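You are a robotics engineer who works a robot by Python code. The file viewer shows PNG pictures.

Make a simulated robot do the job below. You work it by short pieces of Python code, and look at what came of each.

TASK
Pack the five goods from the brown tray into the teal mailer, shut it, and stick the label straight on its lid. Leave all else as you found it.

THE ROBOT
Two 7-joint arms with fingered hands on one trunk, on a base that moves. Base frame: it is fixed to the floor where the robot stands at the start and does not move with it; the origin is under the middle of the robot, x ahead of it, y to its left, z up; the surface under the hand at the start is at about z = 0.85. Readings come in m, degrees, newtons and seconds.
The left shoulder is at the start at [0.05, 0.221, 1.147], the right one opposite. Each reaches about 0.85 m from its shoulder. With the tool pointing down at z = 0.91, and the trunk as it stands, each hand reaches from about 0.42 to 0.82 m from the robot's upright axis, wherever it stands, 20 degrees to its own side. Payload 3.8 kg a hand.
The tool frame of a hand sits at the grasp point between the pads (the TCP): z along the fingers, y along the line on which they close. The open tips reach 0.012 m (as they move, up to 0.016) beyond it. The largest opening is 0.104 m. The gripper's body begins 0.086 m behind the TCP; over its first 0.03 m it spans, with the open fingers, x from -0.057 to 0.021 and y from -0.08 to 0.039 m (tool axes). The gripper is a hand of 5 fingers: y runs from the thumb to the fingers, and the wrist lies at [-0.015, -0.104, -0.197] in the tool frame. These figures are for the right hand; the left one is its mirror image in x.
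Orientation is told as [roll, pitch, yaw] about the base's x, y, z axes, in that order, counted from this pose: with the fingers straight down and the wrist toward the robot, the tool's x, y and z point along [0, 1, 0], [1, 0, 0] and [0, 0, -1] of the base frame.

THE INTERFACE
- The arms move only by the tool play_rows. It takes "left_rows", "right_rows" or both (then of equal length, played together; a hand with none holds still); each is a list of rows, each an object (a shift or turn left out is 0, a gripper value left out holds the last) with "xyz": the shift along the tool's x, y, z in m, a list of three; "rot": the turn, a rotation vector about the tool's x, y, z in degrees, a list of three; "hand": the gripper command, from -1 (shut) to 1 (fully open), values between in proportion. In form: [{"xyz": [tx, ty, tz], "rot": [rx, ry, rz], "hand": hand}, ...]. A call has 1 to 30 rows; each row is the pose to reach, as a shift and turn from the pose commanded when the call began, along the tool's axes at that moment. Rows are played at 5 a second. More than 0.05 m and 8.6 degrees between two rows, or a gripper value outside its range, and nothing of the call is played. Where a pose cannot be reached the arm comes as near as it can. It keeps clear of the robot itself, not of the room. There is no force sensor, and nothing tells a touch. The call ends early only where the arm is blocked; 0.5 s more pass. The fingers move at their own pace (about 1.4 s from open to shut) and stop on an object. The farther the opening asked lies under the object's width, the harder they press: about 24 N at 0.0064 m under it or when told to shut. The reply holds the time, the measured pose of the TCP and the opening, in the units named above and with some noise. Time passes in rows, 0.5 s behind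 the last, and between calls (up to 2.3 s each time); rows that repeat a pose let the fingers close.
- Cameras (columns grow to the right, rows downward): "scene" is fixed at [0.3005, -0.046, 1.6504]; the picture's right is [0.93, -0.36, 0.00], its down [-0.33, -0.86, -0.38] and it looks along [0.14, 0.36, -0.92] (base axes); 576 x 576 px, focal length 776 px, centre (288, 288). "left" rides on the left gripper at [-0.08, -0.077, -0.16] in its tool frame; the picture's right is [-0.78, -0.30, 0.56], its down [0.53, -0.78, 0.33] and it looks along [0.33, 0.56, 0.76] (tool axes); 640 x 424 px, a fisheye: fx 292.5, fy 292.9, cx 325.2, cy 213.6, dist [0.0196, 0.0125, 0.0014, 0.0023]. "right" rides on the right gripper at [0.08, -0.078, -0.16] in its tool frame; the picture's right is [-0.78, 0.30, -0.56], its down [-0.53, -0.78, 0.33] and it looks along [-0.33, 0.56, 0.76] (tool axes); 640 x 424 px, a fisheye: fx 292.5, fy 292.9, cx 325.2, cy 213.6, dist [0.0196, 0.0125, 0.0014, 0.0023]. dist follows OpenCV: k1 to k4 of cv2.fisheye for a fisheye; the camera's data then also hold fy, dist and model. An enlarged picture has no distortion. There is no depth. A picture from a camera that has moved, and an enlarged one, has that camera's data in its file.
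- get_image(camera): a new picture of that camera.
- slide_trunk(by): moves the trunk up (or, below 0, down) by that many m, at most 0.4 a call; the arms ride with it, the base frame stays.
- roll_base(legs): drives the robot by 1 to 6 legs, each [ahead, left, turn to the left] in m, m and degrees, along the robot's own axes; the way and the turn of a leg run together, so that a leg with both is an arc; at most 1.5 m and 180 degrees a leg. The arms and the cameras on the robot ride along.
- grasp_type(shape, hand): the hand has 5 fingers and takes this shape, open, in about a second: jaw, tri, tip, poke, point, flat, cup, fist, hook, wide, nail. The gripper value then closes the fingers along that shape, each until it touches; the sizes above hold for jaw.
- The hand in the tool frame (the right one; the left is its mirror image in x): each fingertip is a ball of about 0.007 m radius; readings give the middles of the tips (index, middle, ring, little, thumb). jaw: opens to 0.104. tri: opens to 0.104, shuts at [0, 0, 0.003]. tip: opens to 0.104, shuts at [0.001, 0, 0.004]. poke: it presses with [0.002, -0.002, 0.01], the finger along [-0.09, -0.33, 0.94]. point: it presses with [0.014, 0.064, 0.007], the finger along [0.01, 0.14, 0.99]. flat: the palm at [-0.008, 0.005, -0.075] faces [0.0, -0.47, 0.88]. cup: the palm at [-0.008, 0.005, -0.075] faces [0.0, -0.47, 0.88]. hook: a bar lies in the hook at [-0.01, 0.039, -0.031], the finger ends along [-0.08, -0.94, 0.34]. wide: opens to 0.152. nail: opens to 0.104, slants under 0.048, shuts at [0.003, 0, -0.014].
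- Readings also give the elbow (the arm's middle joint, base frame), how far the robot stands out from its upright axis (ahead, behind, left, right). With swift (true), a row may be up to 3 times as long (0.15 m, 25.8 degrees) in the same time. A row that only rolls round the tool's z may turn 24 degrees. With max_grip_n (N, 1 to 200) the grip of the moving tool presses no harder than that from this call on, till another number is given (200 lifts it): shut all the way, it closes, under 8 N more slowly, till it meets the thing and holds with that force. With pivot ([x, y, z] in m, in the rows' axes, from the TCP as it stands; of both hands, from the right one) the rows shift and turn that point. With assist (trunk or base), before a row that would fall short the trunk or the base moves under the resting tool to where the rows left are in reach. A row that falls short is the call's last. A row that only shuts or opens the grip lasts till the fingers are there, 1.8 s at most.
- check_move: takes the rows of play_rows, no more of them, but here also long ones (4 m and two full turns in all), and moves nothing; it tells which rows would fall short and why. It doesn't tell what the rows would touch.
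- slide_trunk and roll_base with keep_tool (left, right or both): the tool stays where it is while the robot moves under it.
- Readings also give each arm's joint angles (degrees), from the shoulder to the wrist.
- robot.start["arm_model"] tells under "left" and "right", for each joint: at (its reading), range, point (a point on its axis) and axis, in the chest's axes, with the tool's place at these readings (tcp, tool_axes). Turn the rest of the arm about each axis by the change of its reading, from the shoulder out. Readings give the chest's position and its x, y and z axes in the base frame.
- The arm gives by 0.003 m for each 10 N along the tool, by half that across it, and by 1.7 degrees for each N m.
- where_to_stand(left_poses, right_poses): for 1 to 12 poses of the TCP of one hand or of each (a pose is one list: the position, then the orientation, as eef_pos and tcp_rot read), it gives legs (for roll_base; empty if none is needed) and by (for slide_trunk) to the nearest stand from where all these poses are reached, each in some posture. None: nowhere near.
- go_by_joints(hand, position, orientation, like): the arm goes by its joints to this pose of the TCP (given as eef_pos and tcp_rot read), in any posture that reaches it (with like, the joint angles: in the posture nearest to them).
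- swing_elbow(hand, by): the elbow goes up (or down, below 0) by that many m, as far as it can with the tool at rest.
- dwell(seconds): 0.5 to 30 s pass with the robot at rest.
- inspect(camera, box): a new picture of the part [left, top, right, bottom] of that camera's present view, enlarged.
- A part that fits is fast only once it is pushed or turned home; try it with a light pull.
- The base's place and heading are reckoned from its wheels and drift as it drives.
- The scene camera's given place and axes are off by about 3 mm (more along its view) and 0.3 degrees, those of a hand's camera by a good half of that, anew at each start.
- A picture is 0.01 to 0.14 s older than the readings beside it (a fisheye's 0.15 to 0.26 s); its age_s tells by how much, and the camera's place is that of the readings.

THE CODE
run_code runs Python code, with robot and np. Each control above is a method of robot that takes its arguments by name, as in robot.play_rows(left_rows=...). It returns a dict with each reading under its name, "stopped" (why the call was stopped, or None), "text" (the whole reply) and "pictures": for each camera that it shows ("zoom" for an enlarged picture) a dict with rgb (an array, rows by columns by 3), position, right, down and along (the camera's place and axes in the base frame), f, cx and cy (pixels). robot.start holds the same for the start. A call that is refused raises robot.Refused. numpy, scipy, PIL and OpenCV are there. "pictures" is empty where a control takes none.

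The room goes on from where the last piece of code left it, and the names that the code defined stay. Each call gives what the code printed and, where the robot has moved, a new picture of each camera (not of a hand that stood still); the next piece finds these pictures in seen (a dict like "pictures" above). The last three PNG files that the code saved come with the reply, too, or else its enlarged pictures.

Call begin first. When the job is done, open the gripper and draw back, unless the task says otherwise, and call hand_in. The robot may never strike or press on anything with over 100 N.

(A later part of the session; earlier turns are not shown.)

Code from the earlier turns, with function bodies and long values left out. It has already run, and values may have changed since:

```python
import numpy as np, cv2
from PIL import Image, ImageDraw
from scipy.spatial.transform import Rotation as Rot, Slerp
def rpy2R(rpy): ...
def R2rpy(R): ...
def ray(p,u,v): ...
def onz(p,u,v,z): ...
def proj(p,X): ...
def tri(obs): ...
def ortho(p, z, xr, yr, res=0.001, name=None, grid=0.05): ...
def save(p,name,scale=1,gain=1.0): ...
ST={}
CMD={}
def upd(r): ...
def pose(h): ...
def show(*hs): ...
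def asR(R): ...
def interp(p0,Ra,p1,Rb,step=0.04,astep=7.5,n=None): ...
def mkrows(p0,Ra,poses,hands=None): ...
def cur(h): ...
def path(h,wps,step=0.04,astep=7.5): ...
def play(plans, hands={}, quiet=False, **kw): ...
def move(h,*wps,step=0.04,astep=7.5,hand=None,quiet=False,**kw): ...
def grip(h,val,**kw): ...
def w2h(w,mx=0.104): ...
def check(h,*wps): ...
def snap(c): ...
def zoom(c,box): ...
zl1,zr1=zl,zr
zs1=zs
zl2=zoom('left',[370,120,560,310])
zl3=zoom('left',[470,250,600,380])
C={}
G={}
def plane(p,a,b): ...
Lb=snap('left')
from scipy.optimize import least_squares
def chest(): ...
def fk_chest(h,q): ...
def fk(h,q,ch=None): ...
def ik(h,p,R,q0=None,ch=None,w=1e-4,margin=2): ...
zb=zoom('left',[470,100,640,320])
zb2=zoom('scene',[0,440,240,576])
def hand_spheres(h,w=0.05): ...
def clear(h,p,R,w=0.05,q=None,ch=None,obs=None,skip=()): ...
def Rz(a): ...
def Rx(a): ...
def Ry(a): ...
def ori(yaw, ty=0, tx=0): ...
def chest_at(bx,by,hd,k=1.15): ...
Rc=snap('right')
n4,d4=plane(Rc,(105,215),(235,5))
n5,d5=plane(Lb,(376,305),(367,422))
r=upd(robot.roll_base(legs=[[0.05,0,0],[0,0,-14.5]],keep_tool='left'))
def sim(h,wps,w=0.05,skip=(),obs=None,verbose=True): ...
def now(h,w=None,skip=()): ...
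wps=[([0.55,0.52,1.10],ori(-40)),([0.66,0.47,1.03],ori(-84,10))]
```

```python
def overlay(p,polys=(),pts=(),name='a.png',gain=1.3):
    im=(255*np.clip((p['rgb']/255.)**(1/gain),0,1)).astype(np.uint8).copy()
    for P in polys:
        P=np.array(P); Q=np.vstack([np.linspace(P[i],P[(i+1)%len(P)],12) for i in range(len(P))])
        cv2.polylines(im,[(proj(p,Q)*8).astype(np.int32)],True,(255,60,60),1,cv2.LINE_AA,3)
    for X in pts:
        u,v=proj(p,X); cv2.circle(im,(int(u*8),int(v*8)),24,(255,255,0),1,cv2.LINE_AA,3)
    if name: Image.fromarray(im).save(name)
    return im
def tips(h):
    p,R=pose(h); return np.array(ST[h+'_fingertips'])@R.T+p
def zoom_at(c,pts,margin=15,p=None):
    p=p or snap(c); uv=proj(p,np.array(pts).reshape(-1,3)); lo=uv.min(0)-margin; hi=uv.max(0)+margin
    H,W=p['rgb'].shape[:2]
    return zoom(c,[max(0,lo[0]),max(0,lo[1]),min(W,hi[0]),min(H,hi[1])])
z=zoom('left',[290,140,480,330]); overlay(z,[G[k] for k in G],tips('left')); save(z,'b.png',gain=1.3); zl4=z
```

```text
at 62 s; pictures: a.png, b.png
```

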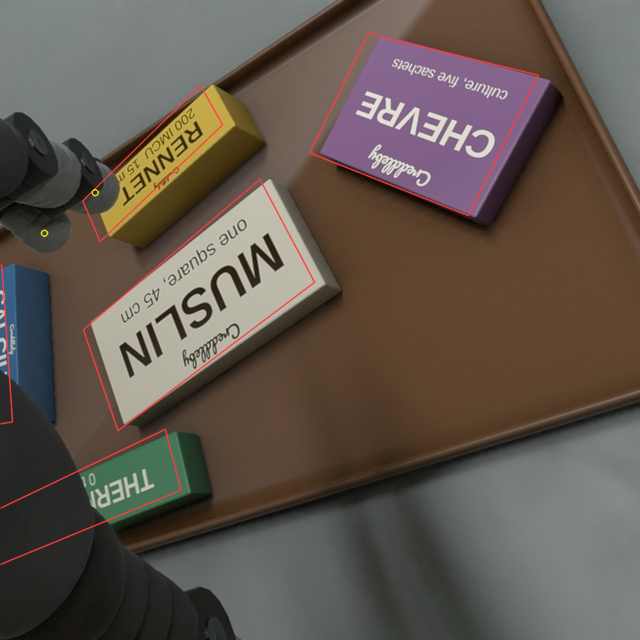

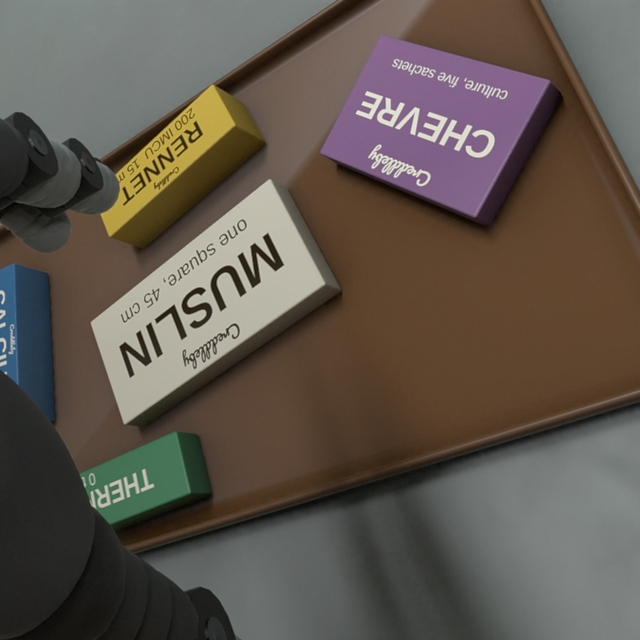

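```python
wps=[([0.735,0.373,0.97],ori(-84,0))]
sim('left',wps,0.1); check('left',*wps,([0.732,0.373,0.865],))
move('left',*wps,hand=w2h(0.07)); now('left')
z=zoom_at('left',np.vstack([G['mus'],G['che'],G['ren']])); zl5=z; save(z,'a.png',gain=1.3)
```

```text
sim left min (0.108, 'table', 33, array([0.735, 0.373, 0.97 ]), np.float64(0.0)) maxerr 0.0 qend [-64. 142.  50.  43. 158. -74. -82.] elb [0.413 0.511 1.2  ]
left hand would fall short: row 2 (row 2: joint 1, 5 at its end (1 is at the shoulder); short by 0.069 m and 0.0 degrees; another posture of the arm reaches the last pose; with assist the robot looks for a place from which the rows are in reach)
left fingertips at the last pose, as now bent (base frame): [[0.729, 0.314, 0.861], [0.747, 0.316, 0.86], [0.756, 0.384, 0.919], [0.767, 0.386, 0.926], [0.726, 0.434, 0.862]]
  left at [0.7365 0.3727 0.9669] [ -0.    0.3 -84. ] err [ 1.5 -0.3 -3.1] mm 0.3 deg w 0.0705
clear left [('table', (0.105, 33)), ('wingL', (0.112, 44)), ('wall', (0.138, 13))] q [-65.2, 143.1, 51.5, 41.5, 156.9, -74.4, -82.1] elb [0.4122, 0.5092, 1.1936]
at 64 s; pictures: scene, left, a.png
```

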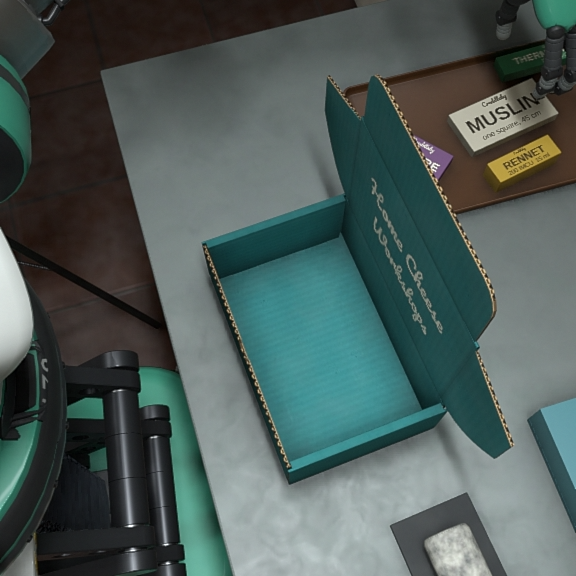

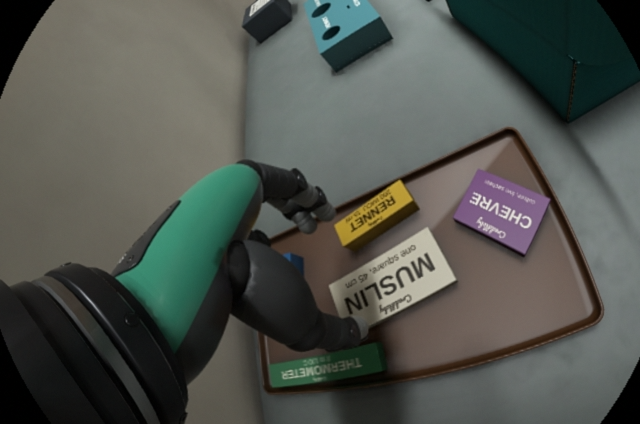

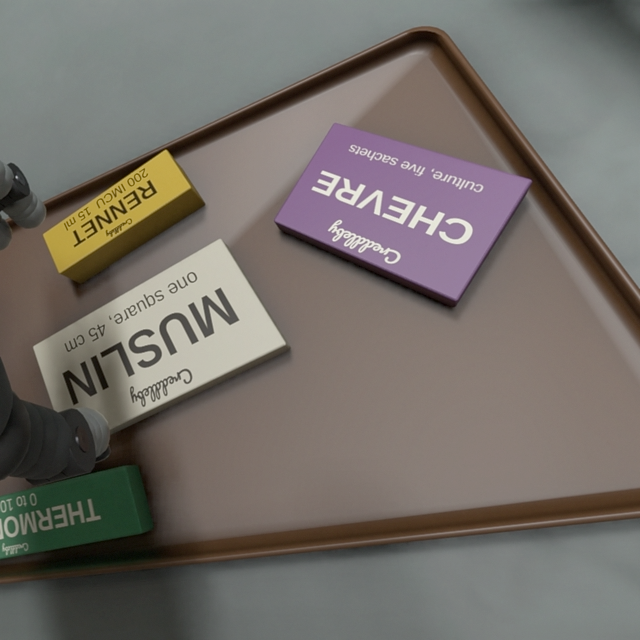

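```python
C2={'mus':[[(zl4,325,285),(zl5,286,344)],[(zl4,91,321),(zl5,33,346)],[(zl4,273,179),(zl5,221,239)]],
'che':[[(zl4,320,152),(zl5,275,221)],[(zl4,381,35),(zl5,333,123)],[(zl4,550,80),(zl5,532,179)],[(zl4,476,218),(zl5,457,301)]],
'ren':[[(zl4,236,122),(zl5,192,187)],[(zl4,108,235),(zl5,59,272)],[(zl4,214,84),(zl5,166,149)]],
'bot':[[(zl4,342,291),(zl5,291,348)],[(zl4,265,144),(zl5,205,203)],[(zl4,140,249),(zl5,79,284)],[(zl4,487,227),(zl5,453,308)]],
'the':[[(zl4,178,431),(zl5,125,465)],[(zl4,193,494),(zl5,141,532)]]}
for k,v in C2.items():
    for o in v: print(k,*tri(o))
for qq in ([40,50,0,80,80,-80,-60],[70,40,-40,60,80,-80,-70]):
  for p,R in (([.732,.373,.865],ori(-84)),([.60,.52,1.08],ori(-70)),([.42,.2,1.0],ori(-90)),([.42,.2,.865],ori(-90))):
    q,e=ik('left',np.array(p),R,q0=qq); print(p,np.round(q),round(e,4),fk('left',q)[2][3].round(3),clear('left',np.array(p),R,.06,q,skip=['table'])[:1])
```

```text
mus [0.6757 0.392  0.8622] [1.3, 1.2]
mus [0.801  0.3456 0.8636] [2.1, 1.9]
mus [0.6822 0.3311 0.8558] [0.1, 0.0]
che [0.6551 0.3364 0.8608] [0.5, 0.4]
che [0.6106 0.3013 0.8568] [2.0, 1.7]
che [0.5658 0.3655 0.8613] [3.9, 3.5]
che [0.611  0.3987 0.8618] [2.7, 2.5]
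ren [0.6823 0.3037 0.8703] [0.7, 0.7]
ren [0.7676 0.3156 0.8741] [1.4, 1.3]
ren [0.6872 0.273  0.8659] [0.7, 0.5]
bot [0.6758 0.3917 0.8476] [1.0, 0.9]
bot [0.6834 0.3041 0.8448] [1.9, 1.5]
bot [0.7687 0.3164 0.8488] [1.2, 1.1]
bot [0.6118 0.3986 0.8492] [2.4, 2.1]
the [0.7659 0.4193 0.8651] [0.7, 0.7]
the [0.7676 0.4474 0.865 ] [0.7, 0.7]
[0.732, 0.373, 0.865] [ 68.  28. -20.  41.  69. -92. -78.] 0.0 [0.408 0.479 1.037] [('wingL', (0.059, 44))]
[0.6, 0.52, 1.08] [  58.   65.   -9.   83.   96. -106.  -46.] 0.0 [0.313 0.635 1.082] [('wingL', (0.128, 18))]
[0.42, 0.2, 1.0] [ 49.  40. -26. 132.  83. -96. -10.] 0.0 [0.349 0.54  0.983] [('lid', (0.016, 4))]
[0.42, 0.2, 0.865] [ 27.  43. -29. 130.  68. -81. -24.] 0.0 [0.278 0.567 0.941] [('lid', (0.016, 4))]
[0.732, 0.373, 0.865] [ 72.  34. -39.  41.  85. -86. -76.] 0.0 [0.407 0.498 1.053] [('wingL', (0.073, 44))]
[0.6, 0.52, 1.08] [ 66.  74. -27.  83. 107. -98. -47.] 0.0 [0.293 0.655 1.117] [('wingL', (0.128, 18))]
[0.42, 0.2, 1.0] [ 55.  48. -33. 132.  88. -87.  -9.] 0.0 [0.352 0.568 1.018] [('lid', (0.016, 4))]
[0.42, 0.2, 0.865] [ 39.  54. -43. 130.  75. -70. -20.] 0.0 [0.303 0.598 0.992] [('lid', (0.016, 4))]
at 64 s; pictures: none, as the robot has not moved
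```

```python
def settle(t=1.0): return upd(robot.dwell(seconds=t))
settle(); show('left')
z=zoom_at('left',np.vstack([G['mus'],G['che'],G['ren']])); zl5b=z; save(z,'a.png',gain=1.3)
print(zl5['position'],zl5b['position'],zl5['cx'],zl5b['cx'],zl5['cy'],zl5b['cy'])
move('left',([0.60,0.52,1.08],ori(-70))); now('left')
r=upd(robot.swing_elbow(hand='left',by=-0.15)); now('left'); print(r['stopped'])
settle()
z=zoom_at('left',np.vstack([G['mus'],G['che'],G['ren']])); zl6=z; save(z,'b.png',gain=1.3)
```

```text
left [0.7364, 0.3731, 0.9671] [0.0, 0.3, -84.0] w 0.0705 q [-65.1, 143.0, 51.5, 41.6, 156.9, -74.3, -82.1] elb [0.4122, 0.5092, 1.1936]
t 65.0 base [0.047, 0.1945, -11.5] trunk [-0.225, 0.231] stopped None
[0.6495 0.4406 1.1289] [0.6492 0.441  1.1291] 25.8 26.0 212.6 213.4
  left at [0.5997 0.5203 1.0779] [  0.3   0.  -70.2] err [-0.3  0.3 -2.1] mm 0.4 deg w 0.0705
clear left [('wingL', (0.127, 18)), ('lid', (0.18, 18)), ('table', (0.216, 33))] q [-25.6, 101.4, 46.6, 83.3, 128.6, -81.7, -55.5] elb [0.2609, 0.6683, 1.2003]
clear left [('wingL', (0.127, 18)), ('lid', (0.181, 18)), ('table', (0.217, 33))] q [-53.6, 99.1, 79.9, 82.9, 122.2, -86.0, -52.7] elb [0.2703, 0.6682, 1.1717]
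None
at 69 s; pictures: scene, left, a.png, b.png
```

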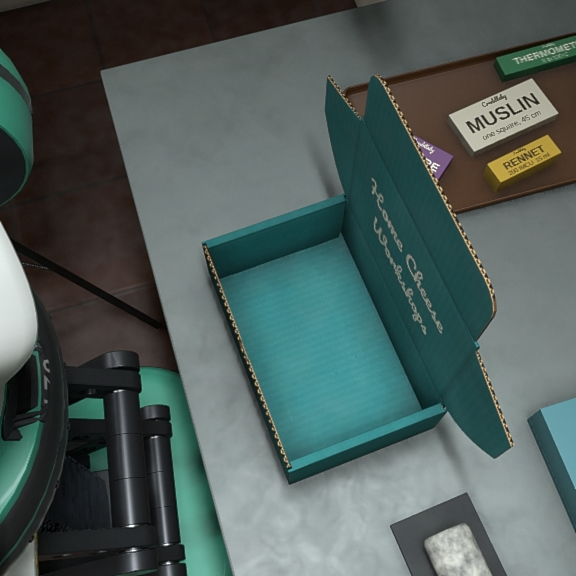

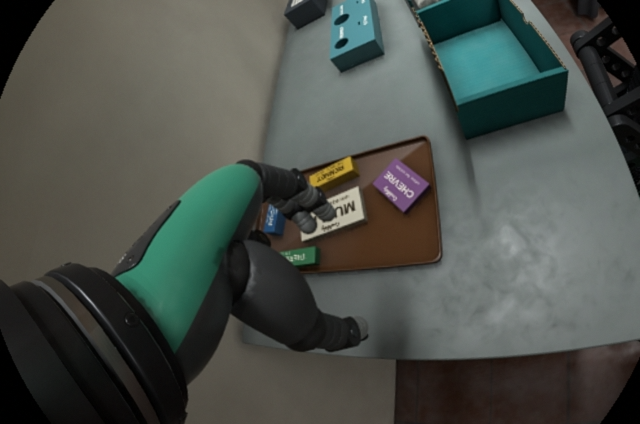

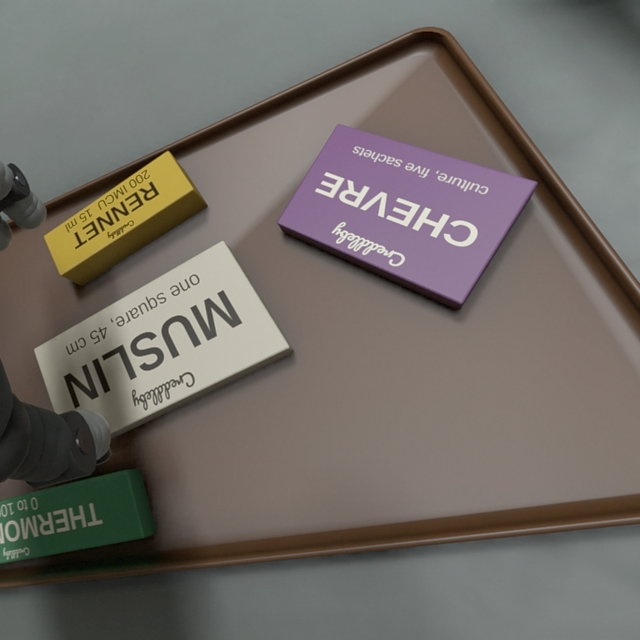

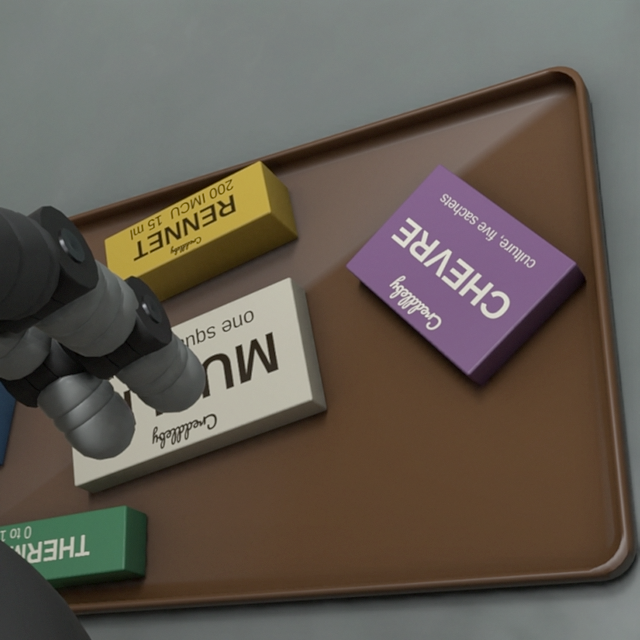

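```python
p,R=np.array([0.60,0.54,1.12]),ori(-70)
q,e=ik('left',p,R,q0=[62,60,-18,83,100,-103,-46]); print(q,e)
r=upd(robot.go_by_joints(hand='left',position=list(p),orientation=list(R2rpy(R)),like=list(q))); CMD.pop('left',None); now('left')
# bundle: corner order as in C ; index 4+i = bottom corner under i
OB=[]
for k,v in C.items():
    for i,o in enumerate(v):
        for pp,u,vv in o: OB.append((k,i,pp,u,vv))
def add(pp,L):
    for k,i,u,v in L: OB.append((k,i,pp,u,v))
add(zl4,[('mus',0,325,285),('mus',1,124,422),('mus',2,91,321),('mus',3,273,179),('mus',4,342,291),('che',0,320,152),('che',1,381,35),('che',2,550,80),('che',3,476,218),('che',7,487,227),('che',6,563,96),('ren',0,236,122),('ren',1,108,235),('ren',3,214,84),('ren',4,265,144),('ren',5,140,249),('the',3,178,431),('the',0,193,494),('the',7,200,436)])
add(zl5b,[('mus',0,289,347),('mus',2,34,349),('mus',3,223,241),('che',0,278,223),('che',1,337,124),('che',2,538,181),('che',3,462,305),('ren',0,194,189),('ren',1,60,274),('ren',2,44,235),('ren',3,168,151),('ren',4,208,205),('ren',5,80,286),('the',3,127,470),('the',0,143,537)])
add(zl6,[('mus',0,311,401),('mus',3,291,278),('mus',1,75,486),('mus',4,327,409),('che',0,346,265),('che',1,440,165),('che',2,576,264),('che',3,468,376),('che',7,481,386),('che',6,586,280),('ren',0,271,210),('ren',3,260,160),('ren',2,105,238),('ren',4,298,236),('the',3,126,505),('the',0,125,570),('the',7,147,514),('the',4,146,578)])
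add(zs1,[('ren',7,357,501),('the',7,375,197),('mus',7,291,403)]); add(zl1,[('ren',7,353,293),('the',7,132,315),('cal',7,126,220),('cal',6,220,178)]); add(zl2,[('ren',7,553,385),('the',7,168,393),('cal',7,157,241),('cal',6,305,180)])
names=list(G)
def corner(par,i,zf):
    x,y,a,L,W,H=par; s=[(-1,1),(1,1),(1,-1),(-1,-1)][i%4]
    c,sn=np.cos(np.radians(a)),np.sin(np.radians(a))
    return np.array([x+s[0]*L/2*c-s[1]*W/2*sn,y+s[0]*L/2*sn+s[1]*W/2*c,zf+(H if i<4 else 0)])
def init(k):
    X=G[k]; d=X[1]-X[0]; return [*X.mean(0)[:2],np.degrees(np.arctan2(d[1],d[0])),np.linalg.norm(d[:2]),np.linalg.norm((X[2]-X[1])[:2]),X[:,2].mean()-.855]
def corr(p,c):
    q=dict(p); M=np.array([p['right'],p['down'],p['along']]).T; M2=M@Rot.from_rotvec(np.radians(c[3:6])).as_matrix()
    q['position']=np.array(p['position'])+M@np.array(c[:3]); q['right'],q['down'],q['along']=M2.T; return q
old=[id(zl1),id(zl2),id(zl3)]
def res(x):
    P={k:x[6*i:6*i+6] for i,k in enumerate(names)}; zf=x[30]; cl=x[31:37]; cs=x[37:43]; dr=x[43:46]; out=[]
    for k,i,pp,u,v in OB:
        X=corner(P[k],i,zf)
        if id(pp) in old or pp is zs1: X=Rz(dr[2])@(X-[.7,.35,0])+[.7+dr[0],.35+dr[1],0]
        out+=list((proj(corr(pp,cs if pp is zs1 else cl),X)-[u,v])/1.5)
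    return np.r_[out,cl[:3]/.002,cl[3:]/.2,cs[:3]/.003,cs[3:]/.3,dr[:2]/.005,dr[2]/.3]
x0=np.r_[np.concatenate([init(k) for k in names]),.855,np.zeros(15)]
s=least_squares(res,x0,loss='soft_l1',x_scale='jac'); x=s.x
for i,k in enumerate(names): print(k,x[6*i:6*i+6])
print('floor',x[30],'camL',x[31:37],'camS',x[37:43],'drift',x[43:46],'rms',np.sqrt(np.mean(s.fun**2))*1.5)
GP={k:x[6*i:6*i+6].copy() for i,k in enumerate(names)}; ZF=x[30]; CL=x[31:37].copy(); CS=x[37:43].copy(); DR=x[43:46].copy()
```

```text
[  71.661    65.0052  -16.5902   75.6155   96.6383 -110.9278  -46.9982] 7.858011934071619e-08
clear left [('wingL', (0.151, 21)), ('lid', (0.198, 18)), ('table', (0.215, 41))] q [76.1, 69.1, -25.2, 75.8, 102.1, -107.3, -47.4] elb [0.3128, 0.6396, 1.12]
mus [0.7447 0.3662 4.8788 0.1205 0.0576 0.0126]
ren [0.7319 0.2962 6.283  0.0853 0.0276 0.0249]
the [ 0.8432  0.4259 -3.61    0.1405  0.0275  0.0153]
cal [   0.8627    0.3296 -102.267     0.0846    0.0278    0.0242]
che [   0.6176    0.3504 -144.727     0.0547    0.0746    0.0132]
floor 0.8446660952054372 camL [-0.0035  0.0008  0.0112 -0.1502  0.3532  0.4939] camS [ 0.      0.0003  0.0006 -0.2335 -0.2263 -0.1144] drift [-0.0031  0.012   0.6641] rms 1.4048345511799423
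at 74 s; pictures: scene, left
```

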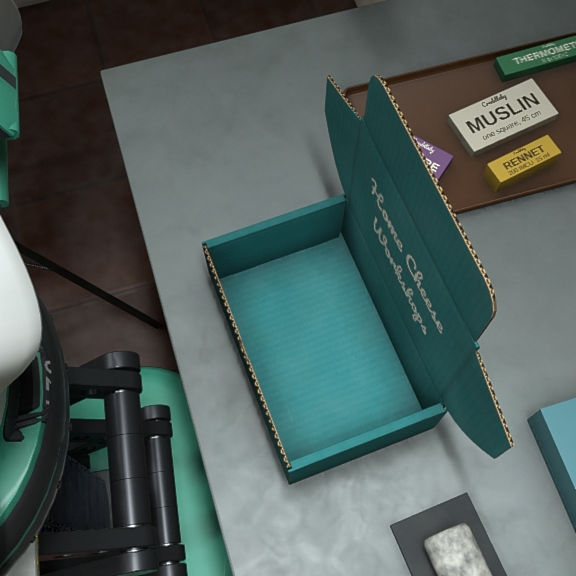

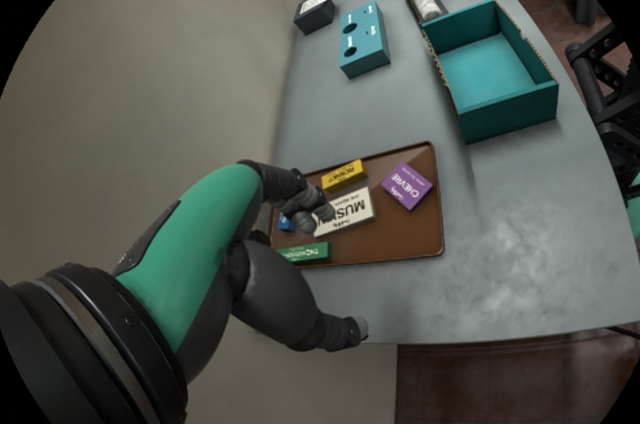

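```python
def probe(h,d,step,nmax,thr=0.0015,verbose=True):
    d=np.array(d,float); p0,R=cur(h); e0=(p0-pose(h)[0])@d; log=[]
    for i in range(1,nmax+1):
        t=p0+d*step*i; move(h,(t,R),quiet=True); e=(t-pose(h)[0])@d-e0; log.append((round(float(pose(h)[0]@d),4),round(float(e)*1000,1)))
        if e>thr: break
    if verbose: print(log)
    return log
wps=[([0.58,0.53,0.95],ori(-70)),([0.58,0.53,0.885],ori(-70))]
sim('left',wps,0.07); check('left',*wps)
move('left',wps[0]); settle(); now('left')
z=zoom_at('left',np.vstack([G['mus'],G['che'],G['ren']])); zl7=z; save(z,'a.png',gain=1.3)
move('left',wps[1],step=0.02); settle(); now('left')
z=zoom_at('left',tips('left')[[0,1,4]],margin=25); zl8=z; T8=tips('left'); overlay(z,[],T8,'b.png')
zs8=zoom_at('scene',T8[[0,1,4]],margin=30); overlay(zs8,[],T8,'c.png')
```

```text
sim left min (0.023, 'table', 33, array([0.58 , 0.53 , 0.885]), np.float64(0.0)) maxerr 0.0 qend [ 38.  88. -38.  91. 122. -64. -66.] elb [0.236 0.682 1.128]
every row is in reach
left fingertips at the last pose, as now bent (base frame): [[0.585, 0.489, 0.881], [0.602, 0.495, 0.881], [0.6, 0.546, 0.941], [0.611, 0.551, 0.948], [0.564, 0.572, 0.883]]
  left at [0.5798 0.5315 0.9508] [  0.1   0.3 -69.9] err [-0.2  1.5  0.8] mm 0.3 deg w 0.0701
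clear left [('table', (0.089, 33)), ('wingL', (0.119, 18)), ('lid', (0.181, 18))] q [38.7, 90.3, -29.1, 92.3, 121.9, -71.4, -61.3] elb [0.2298, 0.6855, 1.1445]
  left at [0.5796 0.5312 0.8852] [ -0.    0.4 -70. ] err [-0.4  1.2  0.2] mm 0.4 deg w 0.0701
clear left [('table', (0.024, 33)), ('wingL', (0.12, 18)), ('lid', (0.181, 18))] q [33.7, 88.7, -33.5, 91.4, 122.4, -63.6, -66.8] elb [0.2342, 0.6826, 1.1331]
at 79 s; pictures: scene, left, a.png, b.png, c.png
```

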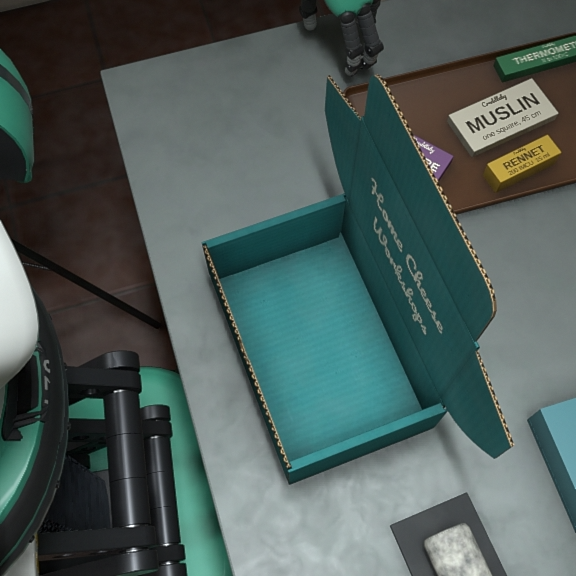

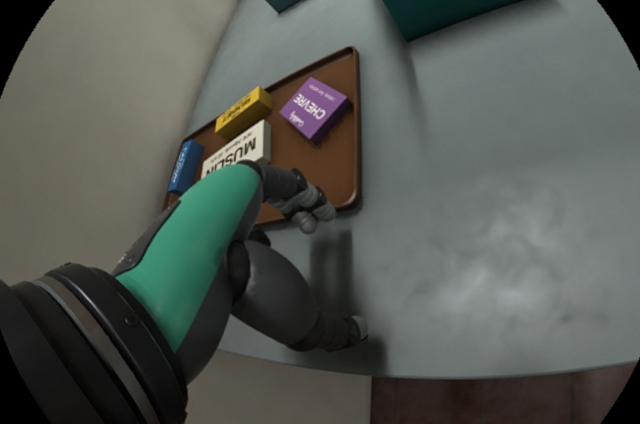

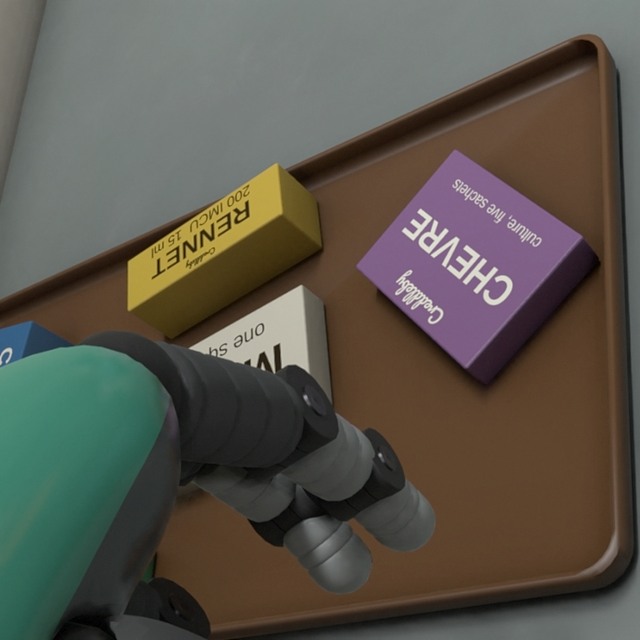

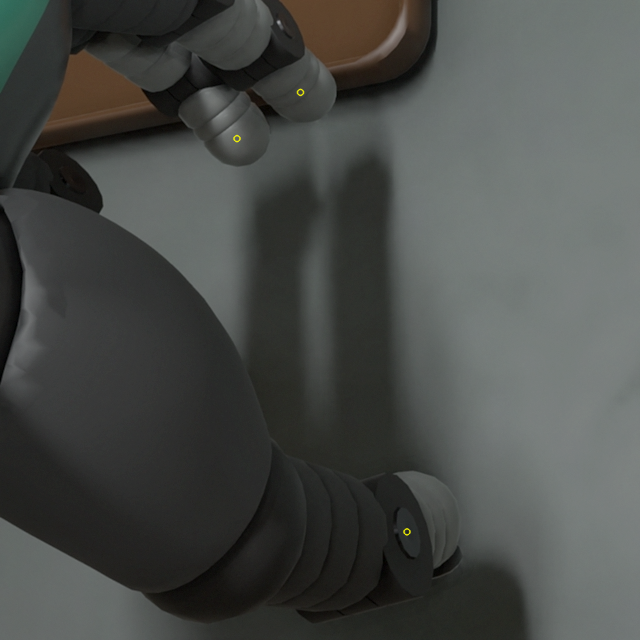

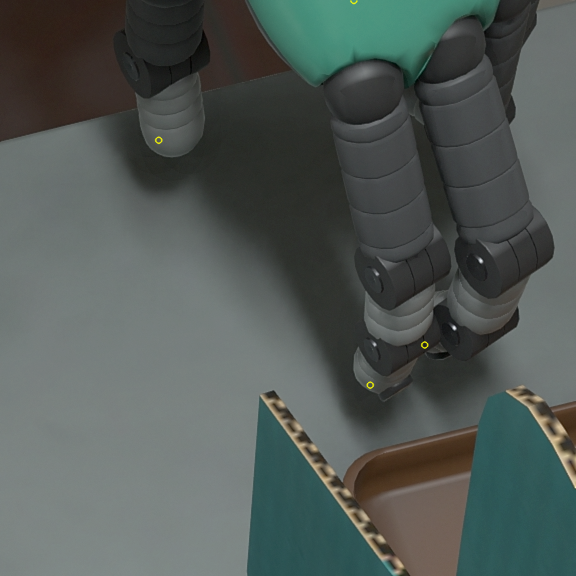

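```python
move('left',([0.57,0.54,0.872],ori(-70)),step=0.01)
probe('left',[0,0,-1],0.002,15,thr=0.0014)
print(tips('left'))
zt=zoom_at('left',tips('left')[[0,1,4]],margin=25); save(zt,'a.png',gain=1.4)
move('left',([0.57,0.54,0.90],ori(-70)),step=0.015)
```

```text
left at [0.5693 0.5418 0.8723] [  0.1   0.3 -69.9] err [-0.7  1.8  0.3] mm 0.3 deg w 0.0701
[(-0.8693, -1.0), (-0.8672, -1.1), (-0.8656, -0.7), (-0.8639, -0.4), (-0.8627, 0.4), (-0.8632, 2.9)]
[[0.5752 0.4989 0.8588]
 [0.5918 0.5052 0.8585]
 [0.5907 0.5567 0.9187]
 [0.6017 0.5618 0.9246]
 [0.5553 0.5828 0.86  ]]
  left at [0.5694 0.5432 0.8995] [  0.1   0.4 -70. ] err [-0.6  3.2 -0.5] mm 0.4 deg w 0.0702
at 84 s; pictures: scene, left, a.png
```

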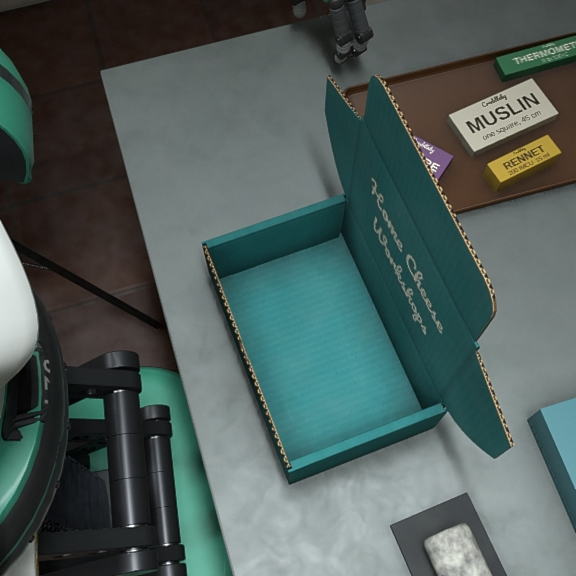

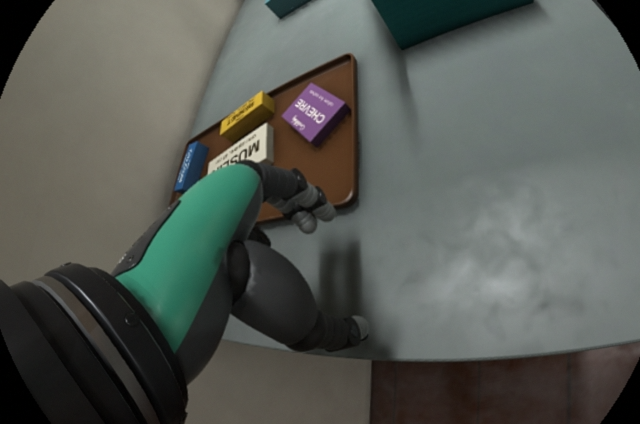

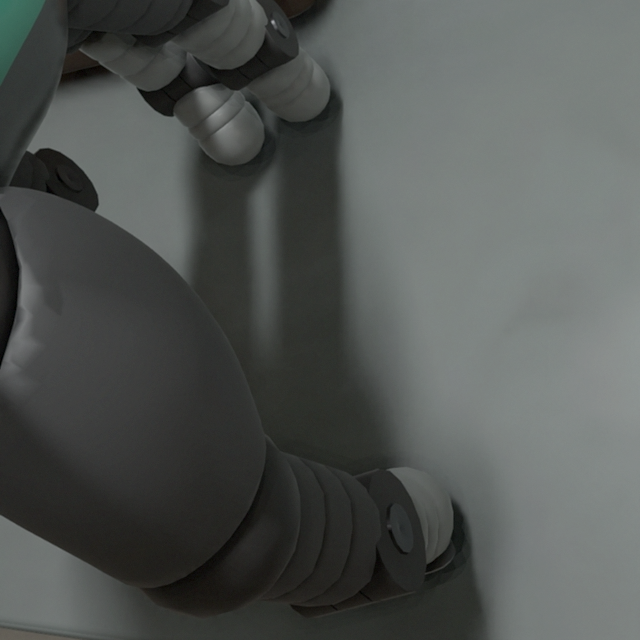

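```python
add(zl7,[('mus',3,302,285),('che',0,357,266),('che',1,456,149),('che',2,583,236),('che',3,468,372),('che',7,488,386),('che',6,600,263),('ren',0,282,216),('ren',3,276,163),('ren',2,127,260),('ren',1,128,309),('ren',4,323,249),('ren',5,171,339)])
views=[]
for o in OB:
    if not any(o[2] is v for v in views): views.append(o[2])
vi={id(v):i for i,v in enumerate(views)}
def shift(p,d):
    q=dict(p); Rr=Rot.from_rotvec(np.radians(d[3:6])).as_matrix()
    q['position']=np.array(p['position'])+d[:3]
    for k in('right','down','along'): q[k]=Rr@np.array(p[k])
    return q
def res(x):
    P={k:x[6*i:6*i+6] for i,k in enumerate(names)}; zf=x[30]; cl=x[31:37]; cs=x[37:43]; dr=x[43:46]; V=x[46:].reshape(-1,6); out=[]
    cams=[shift(corr(pp,cs if pp is zs1 else cl),V[i]) for i,pp in enumerate(views)]
    for k,i,pp,u,v in OB:
        X=corner(P[k],i,zf)
        if id(pp) in old or pp is zs1: X=Rz(dr[2])@(X-[.7,.35,0])+[.7+dr[0],.35+dr[1],0]
        out+=list((proj(cams[vi[id(pp)]],X)-[u,v])/1.5)
    return np.r_[out,cl[:3]/.002,cl[3:]/.2,cs[:3]/.003,cs[3:]/.3,dr[:2]/.005,dr[2]/.3,(zf-.854)/.001,(V[:,:3]/.0015).ravel(),(V[:,3:]/.15).ravel()]
x0=np.r_[np.concatenate([init(k) for k in names]),.855,np.zeros(15+6*len(views))]
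s=least_squares(res,x0,x_scale='jac'); x=s.x
for i,k in enumerate(names): print(k,x[6*i:6*i+6])
print('floor',x[30],'camL',x[31:37],'camS',x[37:43],'drift',x[43:46],'rms',np.sqrt(np.mean(s.fun[:2*len(OB)]**2))*1.5)
print(x[46:].reshape(-1,6))
GP={k:x[6*i:6*i+6].copy() for i,k in enumerate(names)}; ZF=x[30]; CL=x[31:37].copy(); CS=x[37:43].copy(); DR=x[43:46].copy()
```

```text
mus [0.7367 0.3723 5.2767 0.1194 0.0571 0.0128]
ren [0.7245 0.3029 6.6043 0.0845 0.0274 0.025 ]
the [ 0.8347  0.4323 -2.999   0.1404  0.0273  0.0148]
cal [   0.8548    0.3368 -101.8466    0.0842    0.0276    0.0241]
che [   0.6109    0.3557 -144.313     0.0542    0.074     0.0134]
floor 0.8540740202554766 camL [-0.0005  0.0003  0.0009 -0.1487  0.1922  0.1558] camS [-0.      0.0009 -0.0008 -0.2283 -0.174  -0.2073] drift [-0.0008  0.0004  0.4581] rms 0.9870830239343915
[[-0.0001 -0.0003  0.0001 -0.0459  0.0395  0.0646]
 [ 0.0002 -0.0001 -0.0005 -0.0252  0.0475 -0.0661]
 [-0.      0.0001  0.0004  0.0368 -0.0127 -0.0714]
 [ 0.      0.0003  0.      0.0207 -0.012  -0.0503]
 [-0.     -0.0005  0.0018 -0.1323  0.153   0.451 ]
 [-0.0006  0.0004 -0.0006  0.0073 -0.0099 -0.1306]
 [ 0.0006  0.0002 -0.0006  0.1132 -0.0743 -0.0701]
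 [-0.0001 -0.0001 -0.0008  0.0763  0.0228 -0.1308]]
at 84 s; pictures: none, as the robot has not moved
```

```python
def topc(k): return np.array([corner(GP[k],i,ZF) for i in range(4)])
Rm=ori(-84.7)
wps=[([0.60,0.52,0.95],ori(-75)),([0.737,0.374,0.95],Rm),([0.737,0.374,0.895],Rm)]
sim('left',wps+[([0.737,0.374,0.868],Rm)],0.07,skip=['table']); check('left',*wps,([0.737,0.374,0.868],Rm))
```

```text
sim left min (0.07, 'wingL', 44, array([0.737, 0.374, 0.868]), np.float64(0.0)) maxerr 0.0 qend [ 76.  33. -45.  37.  90. -85. -78.] elb [0.413 0.494 1.064]
every row is in reach
left fingertips at the last pose, as now bent (base frame): [[0.731, 0.333, 0.863], [0.749, 0.335, 0.863], [0.76, 0.385, 0.922], [0.772, 0.387, 0.929], [0.732, 0.418, 0.865]]
at 84 s; pictures: scene
```

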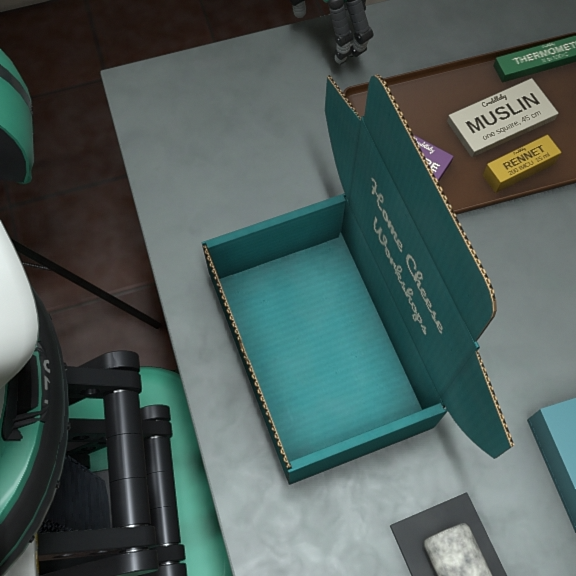

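```python
move('left',*wps[:2]); now('left'); move('left',wps[2],step=0.02); settle(); now('left',skip=['table'])
T=tips('left'); print(T[[0,1,4]])
z=zoom_at('left',np.vstack([topc('mus'),T[[0,1,4]]]),margin=15); overlay(z,[topc(k) for k in GP],T[[0,1,4]],'a.png')
z=zoom('scene',[430,30,576,200]); save(z,'b.png',gain=1.3)
```

```text
left at [0.7355 0.3764 0.9478] [ -0.3   0.3 -84.7] err [-1.5  2.4 -2.2] mm 0.4 deg w 0.0701
clear left [('wingL', (0.074, 44)), ('table', (0.086, 33)), ('wall', (0.139, 13))] q [81.9, 34.4, -41.2, 40.9, 86.3, -93.2, -71.8] elb [0.4174, 0.4992, 1.0908]
  left at [0.7346 0.3745 0.8938] [ -0.3   0.3 -84.7] err [-2.4  0.5 -1.2] mm 0.4 deg w 0.0701
clear left [('wingL', (0.073, 44)), ('wall', (0.139, 13)), ('lid', (0.148, 44))] q [76.6, 33.7, -40.5, 39.6, 85.8, -88.8, -75.7] elb [0.412, 0.4965, 1.0691]
[[0.7297 0.3324 0.8875]
 [0.7473 0.3343 0.887 ]
 [0.7317 0.4186 0.8888]]
at 88 s; pictures: scene, left, a.png, b.png
```

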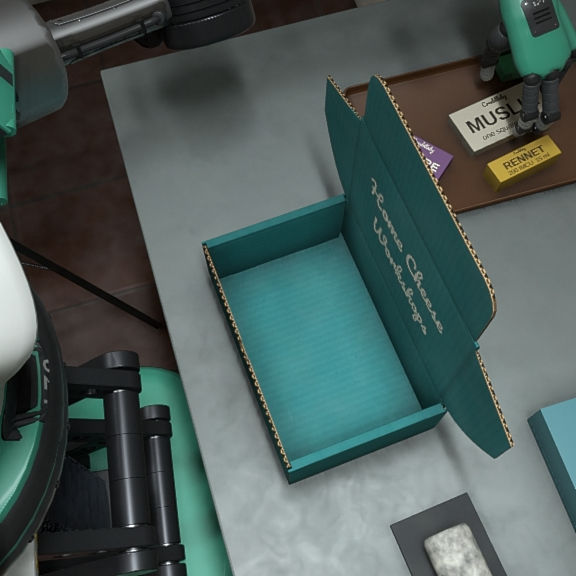

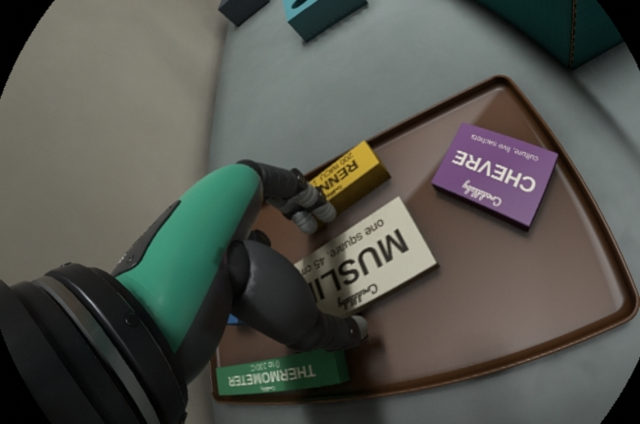

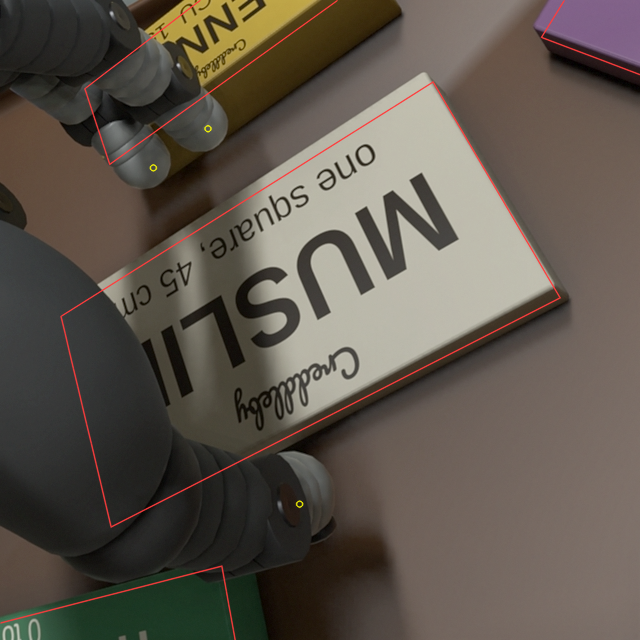

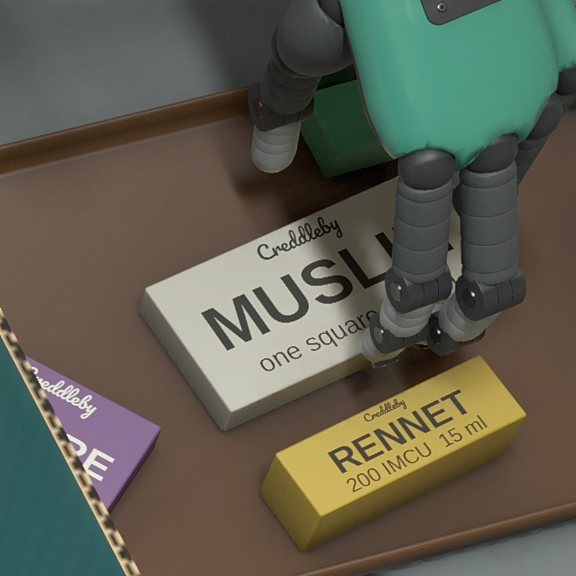

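```python
def fine(h,p,R=None,n=2,tol=0.0008,**kw):
    # go to p, then take out the leftover error
    p=np.array(p,float); off=np.zeros(3)
    move(h,(p,R),quiet=True,**kw)
    for i in range(n):
        e=p-pose(h)[0]
        if np.linalg.norm(e)<tol or np.linalg.norm(e)>0.006: break
        off+=e; move(h,(p+off,R),quiet=True)
    print('  fine',h,pose(h)[0],np.round(R2rpy(pose(h)[1]),1),'w',ST[h+'_width'])
def rel(h,d,R=None,**kw): return move(h,(cur(h)[0]+np.array(d,float),R),**kw)
grip('left',w2h(0.066))
fine('left',[0.7365,0.3725,0.885],Rm)
rel('left',[0,0,-0.009],step=0.005); rel('left',[0,0,-0.0075],step=0.004)
T=tips('left'); print(T[[0,1,4]])
z=zoom_at('left',np.vstack([topc('mus'),T[[0,1,4]]]),margin=15); overlay(z,[topc(k) for k in GP],T[[0,1,4]],'a.png')
z=zoom('scene',[430,30,576,200]); save(z,'b.png',gain=1.3)
```

```text
left width 0.0656 None
  fine left [0.7382 0.3739 0.8866] [ -0.4   0.3 -84.7] w 0.0662
  left at [0.7381 0.3719 0.8782] [ -0.2   0.1 -84.7] err [-0.5  0.  -0.3] mm 0.2 deg w 0.0662
  left at [0.7384 0.3727 0.8763] [  0.1  -0.8 -84.6] err [-0.2  0.8  5.3] mm 0.8 deg w 0.0665
[[0.7332 0.3318 0.8723]
 [0.7518 0.3323 0.8738]
 [0.7351 0.414  0.8729]]
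at 92 s; pictures: scene, left, a.png, b.png
```

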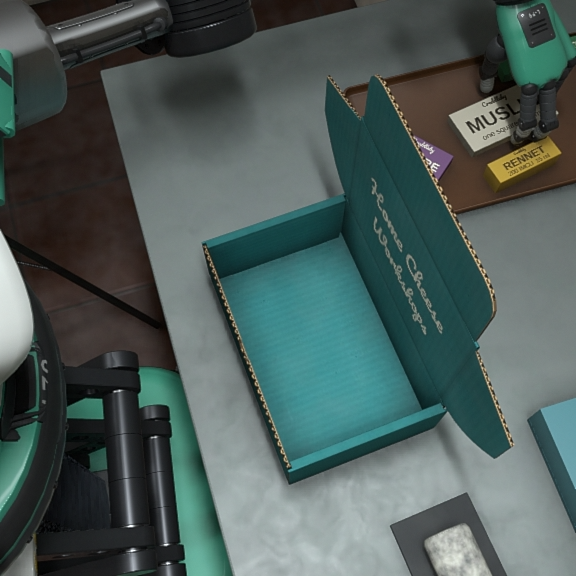

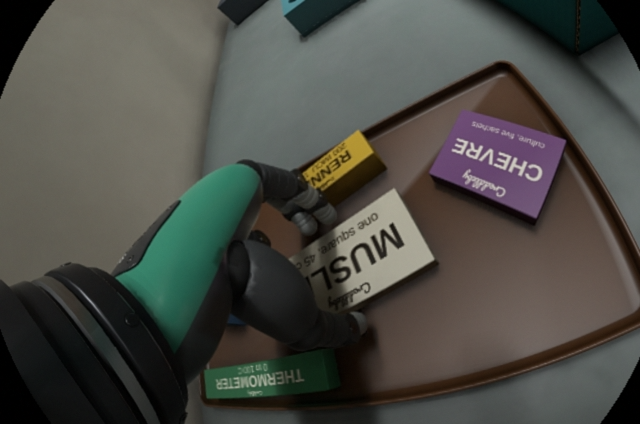

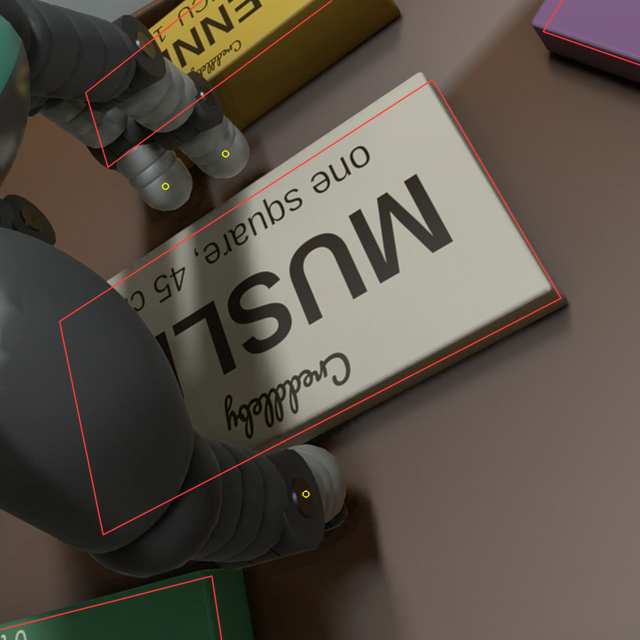

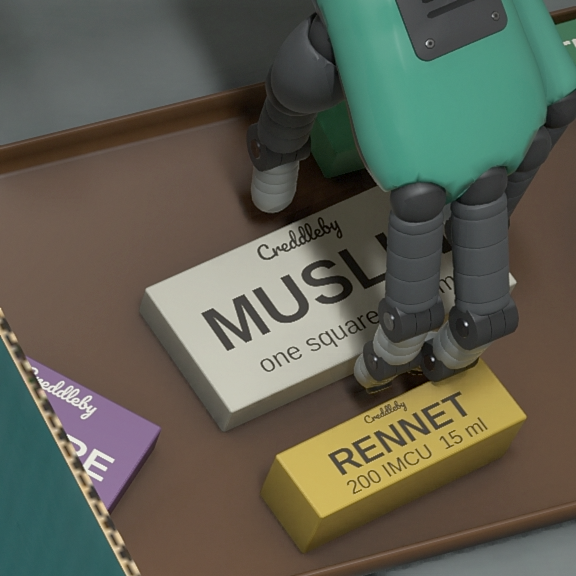

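```python
zsA=z; zlA=zoom_at('left',np.vstack([topc('mus'),T[[0,1,4]]]),margin=15)
p,R=pose('left')
for n,a,b in (('PIP',(148,45),(391,323)),('DIP',(208,105),(367,361)),('thumbIP',(300,500),(256,148))):
    X,e=tri([(corr(zlA,CL),*a),(corr(zsA,CS),*b)]); print(n,R.T@(X-p),e)
rel('left',[0,0,0.035],step=0.012)
```

```text
PIP [-0.0198  0.0439 -0.0376] [2.0, 1.3]
DIP [-0.0181  0.0412 -0.0119] [7.3, 5.3]
thumbIP [-0.01   -0.0474 -0.0199] [6.7, 3.5]
  left at [0.7382 0.3748 0.9043] [ -0.1   0.2 -84.5] err [-0.4  2.9 -1.7] mm 0.3 deg w 0.0665
at 93 s; pictures: scene, left, 148_zoom.png
```

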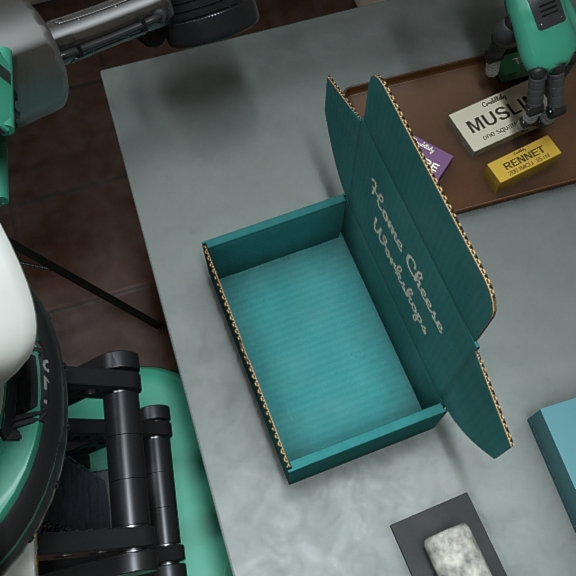

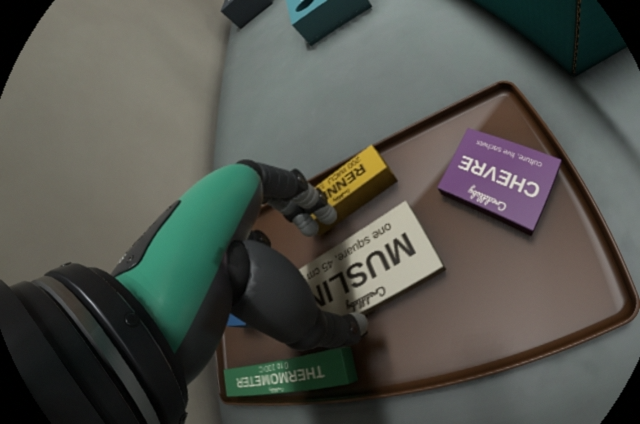

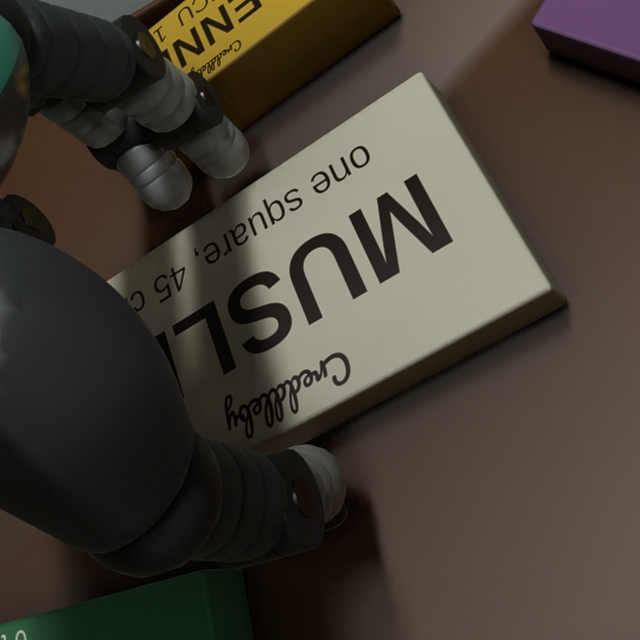

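```python
def descend(h,z,step=0.003,thr=0.0028):
    p0,R=cur(h); e0=pose(h)[0][2]-p0[2]; z0=pose(h)[0][2]
    n=int(np.ceil((z0-z)/step-1e-6))
    for i in range(1,n+1):
        t=p0-[0,0,(z0-z)*i/n]; move(h,(t,R),quiet=True); e=pose(h)[0][2]-t[2]-e0
        if e>thr:
            print('  contact at',pose(h)[0],'lag',round(e*1000,1)); move(h,(t+[0,0,e-0.0005],R),quiet=True); return False
    print('  down at',pose(h)[0]); return True
move('left',([0.733,0.3755,0.887],Rm),step=0.01); settle(0.5); print(pose('left')[0])
e=np.array([0.733,0.3755,0.887])-pose('left')[0]; rel('left',e*[1,1,0])
descend('left',0.868)
T=tips('left'); print(T[[0,1,4]])
z=zoom_at('left',np.vstack([topc('mus'),T[[0,1,4]]]),margin=15); overlay(z,[topc(k) for k in GP],T[[0,1,4]],'a.png')
```

```text
left at [0.7337 0.3774 0.886 ] [ -0.2   0.2 -84.5] err [ 0.7  1.9 -1. ] mm 0.3 deg w 0.0665
[0.7337 0.3776 0.886 ]
  left at [0.7315 0.3752 0.8861] [ -0.2   0.2 -84.5] err [-0.8  1.8 -0.9] mm 0.3 deg w 0.0665
  down at [0.7316 0.3743 0.8677]
[[0.7265 0.3334 0.8631]
 [0.744  0.3357 0.8637]
 [0.7282 0.4157 0.865 ]]
at 99 s; pictures: scene, left, a.png
```

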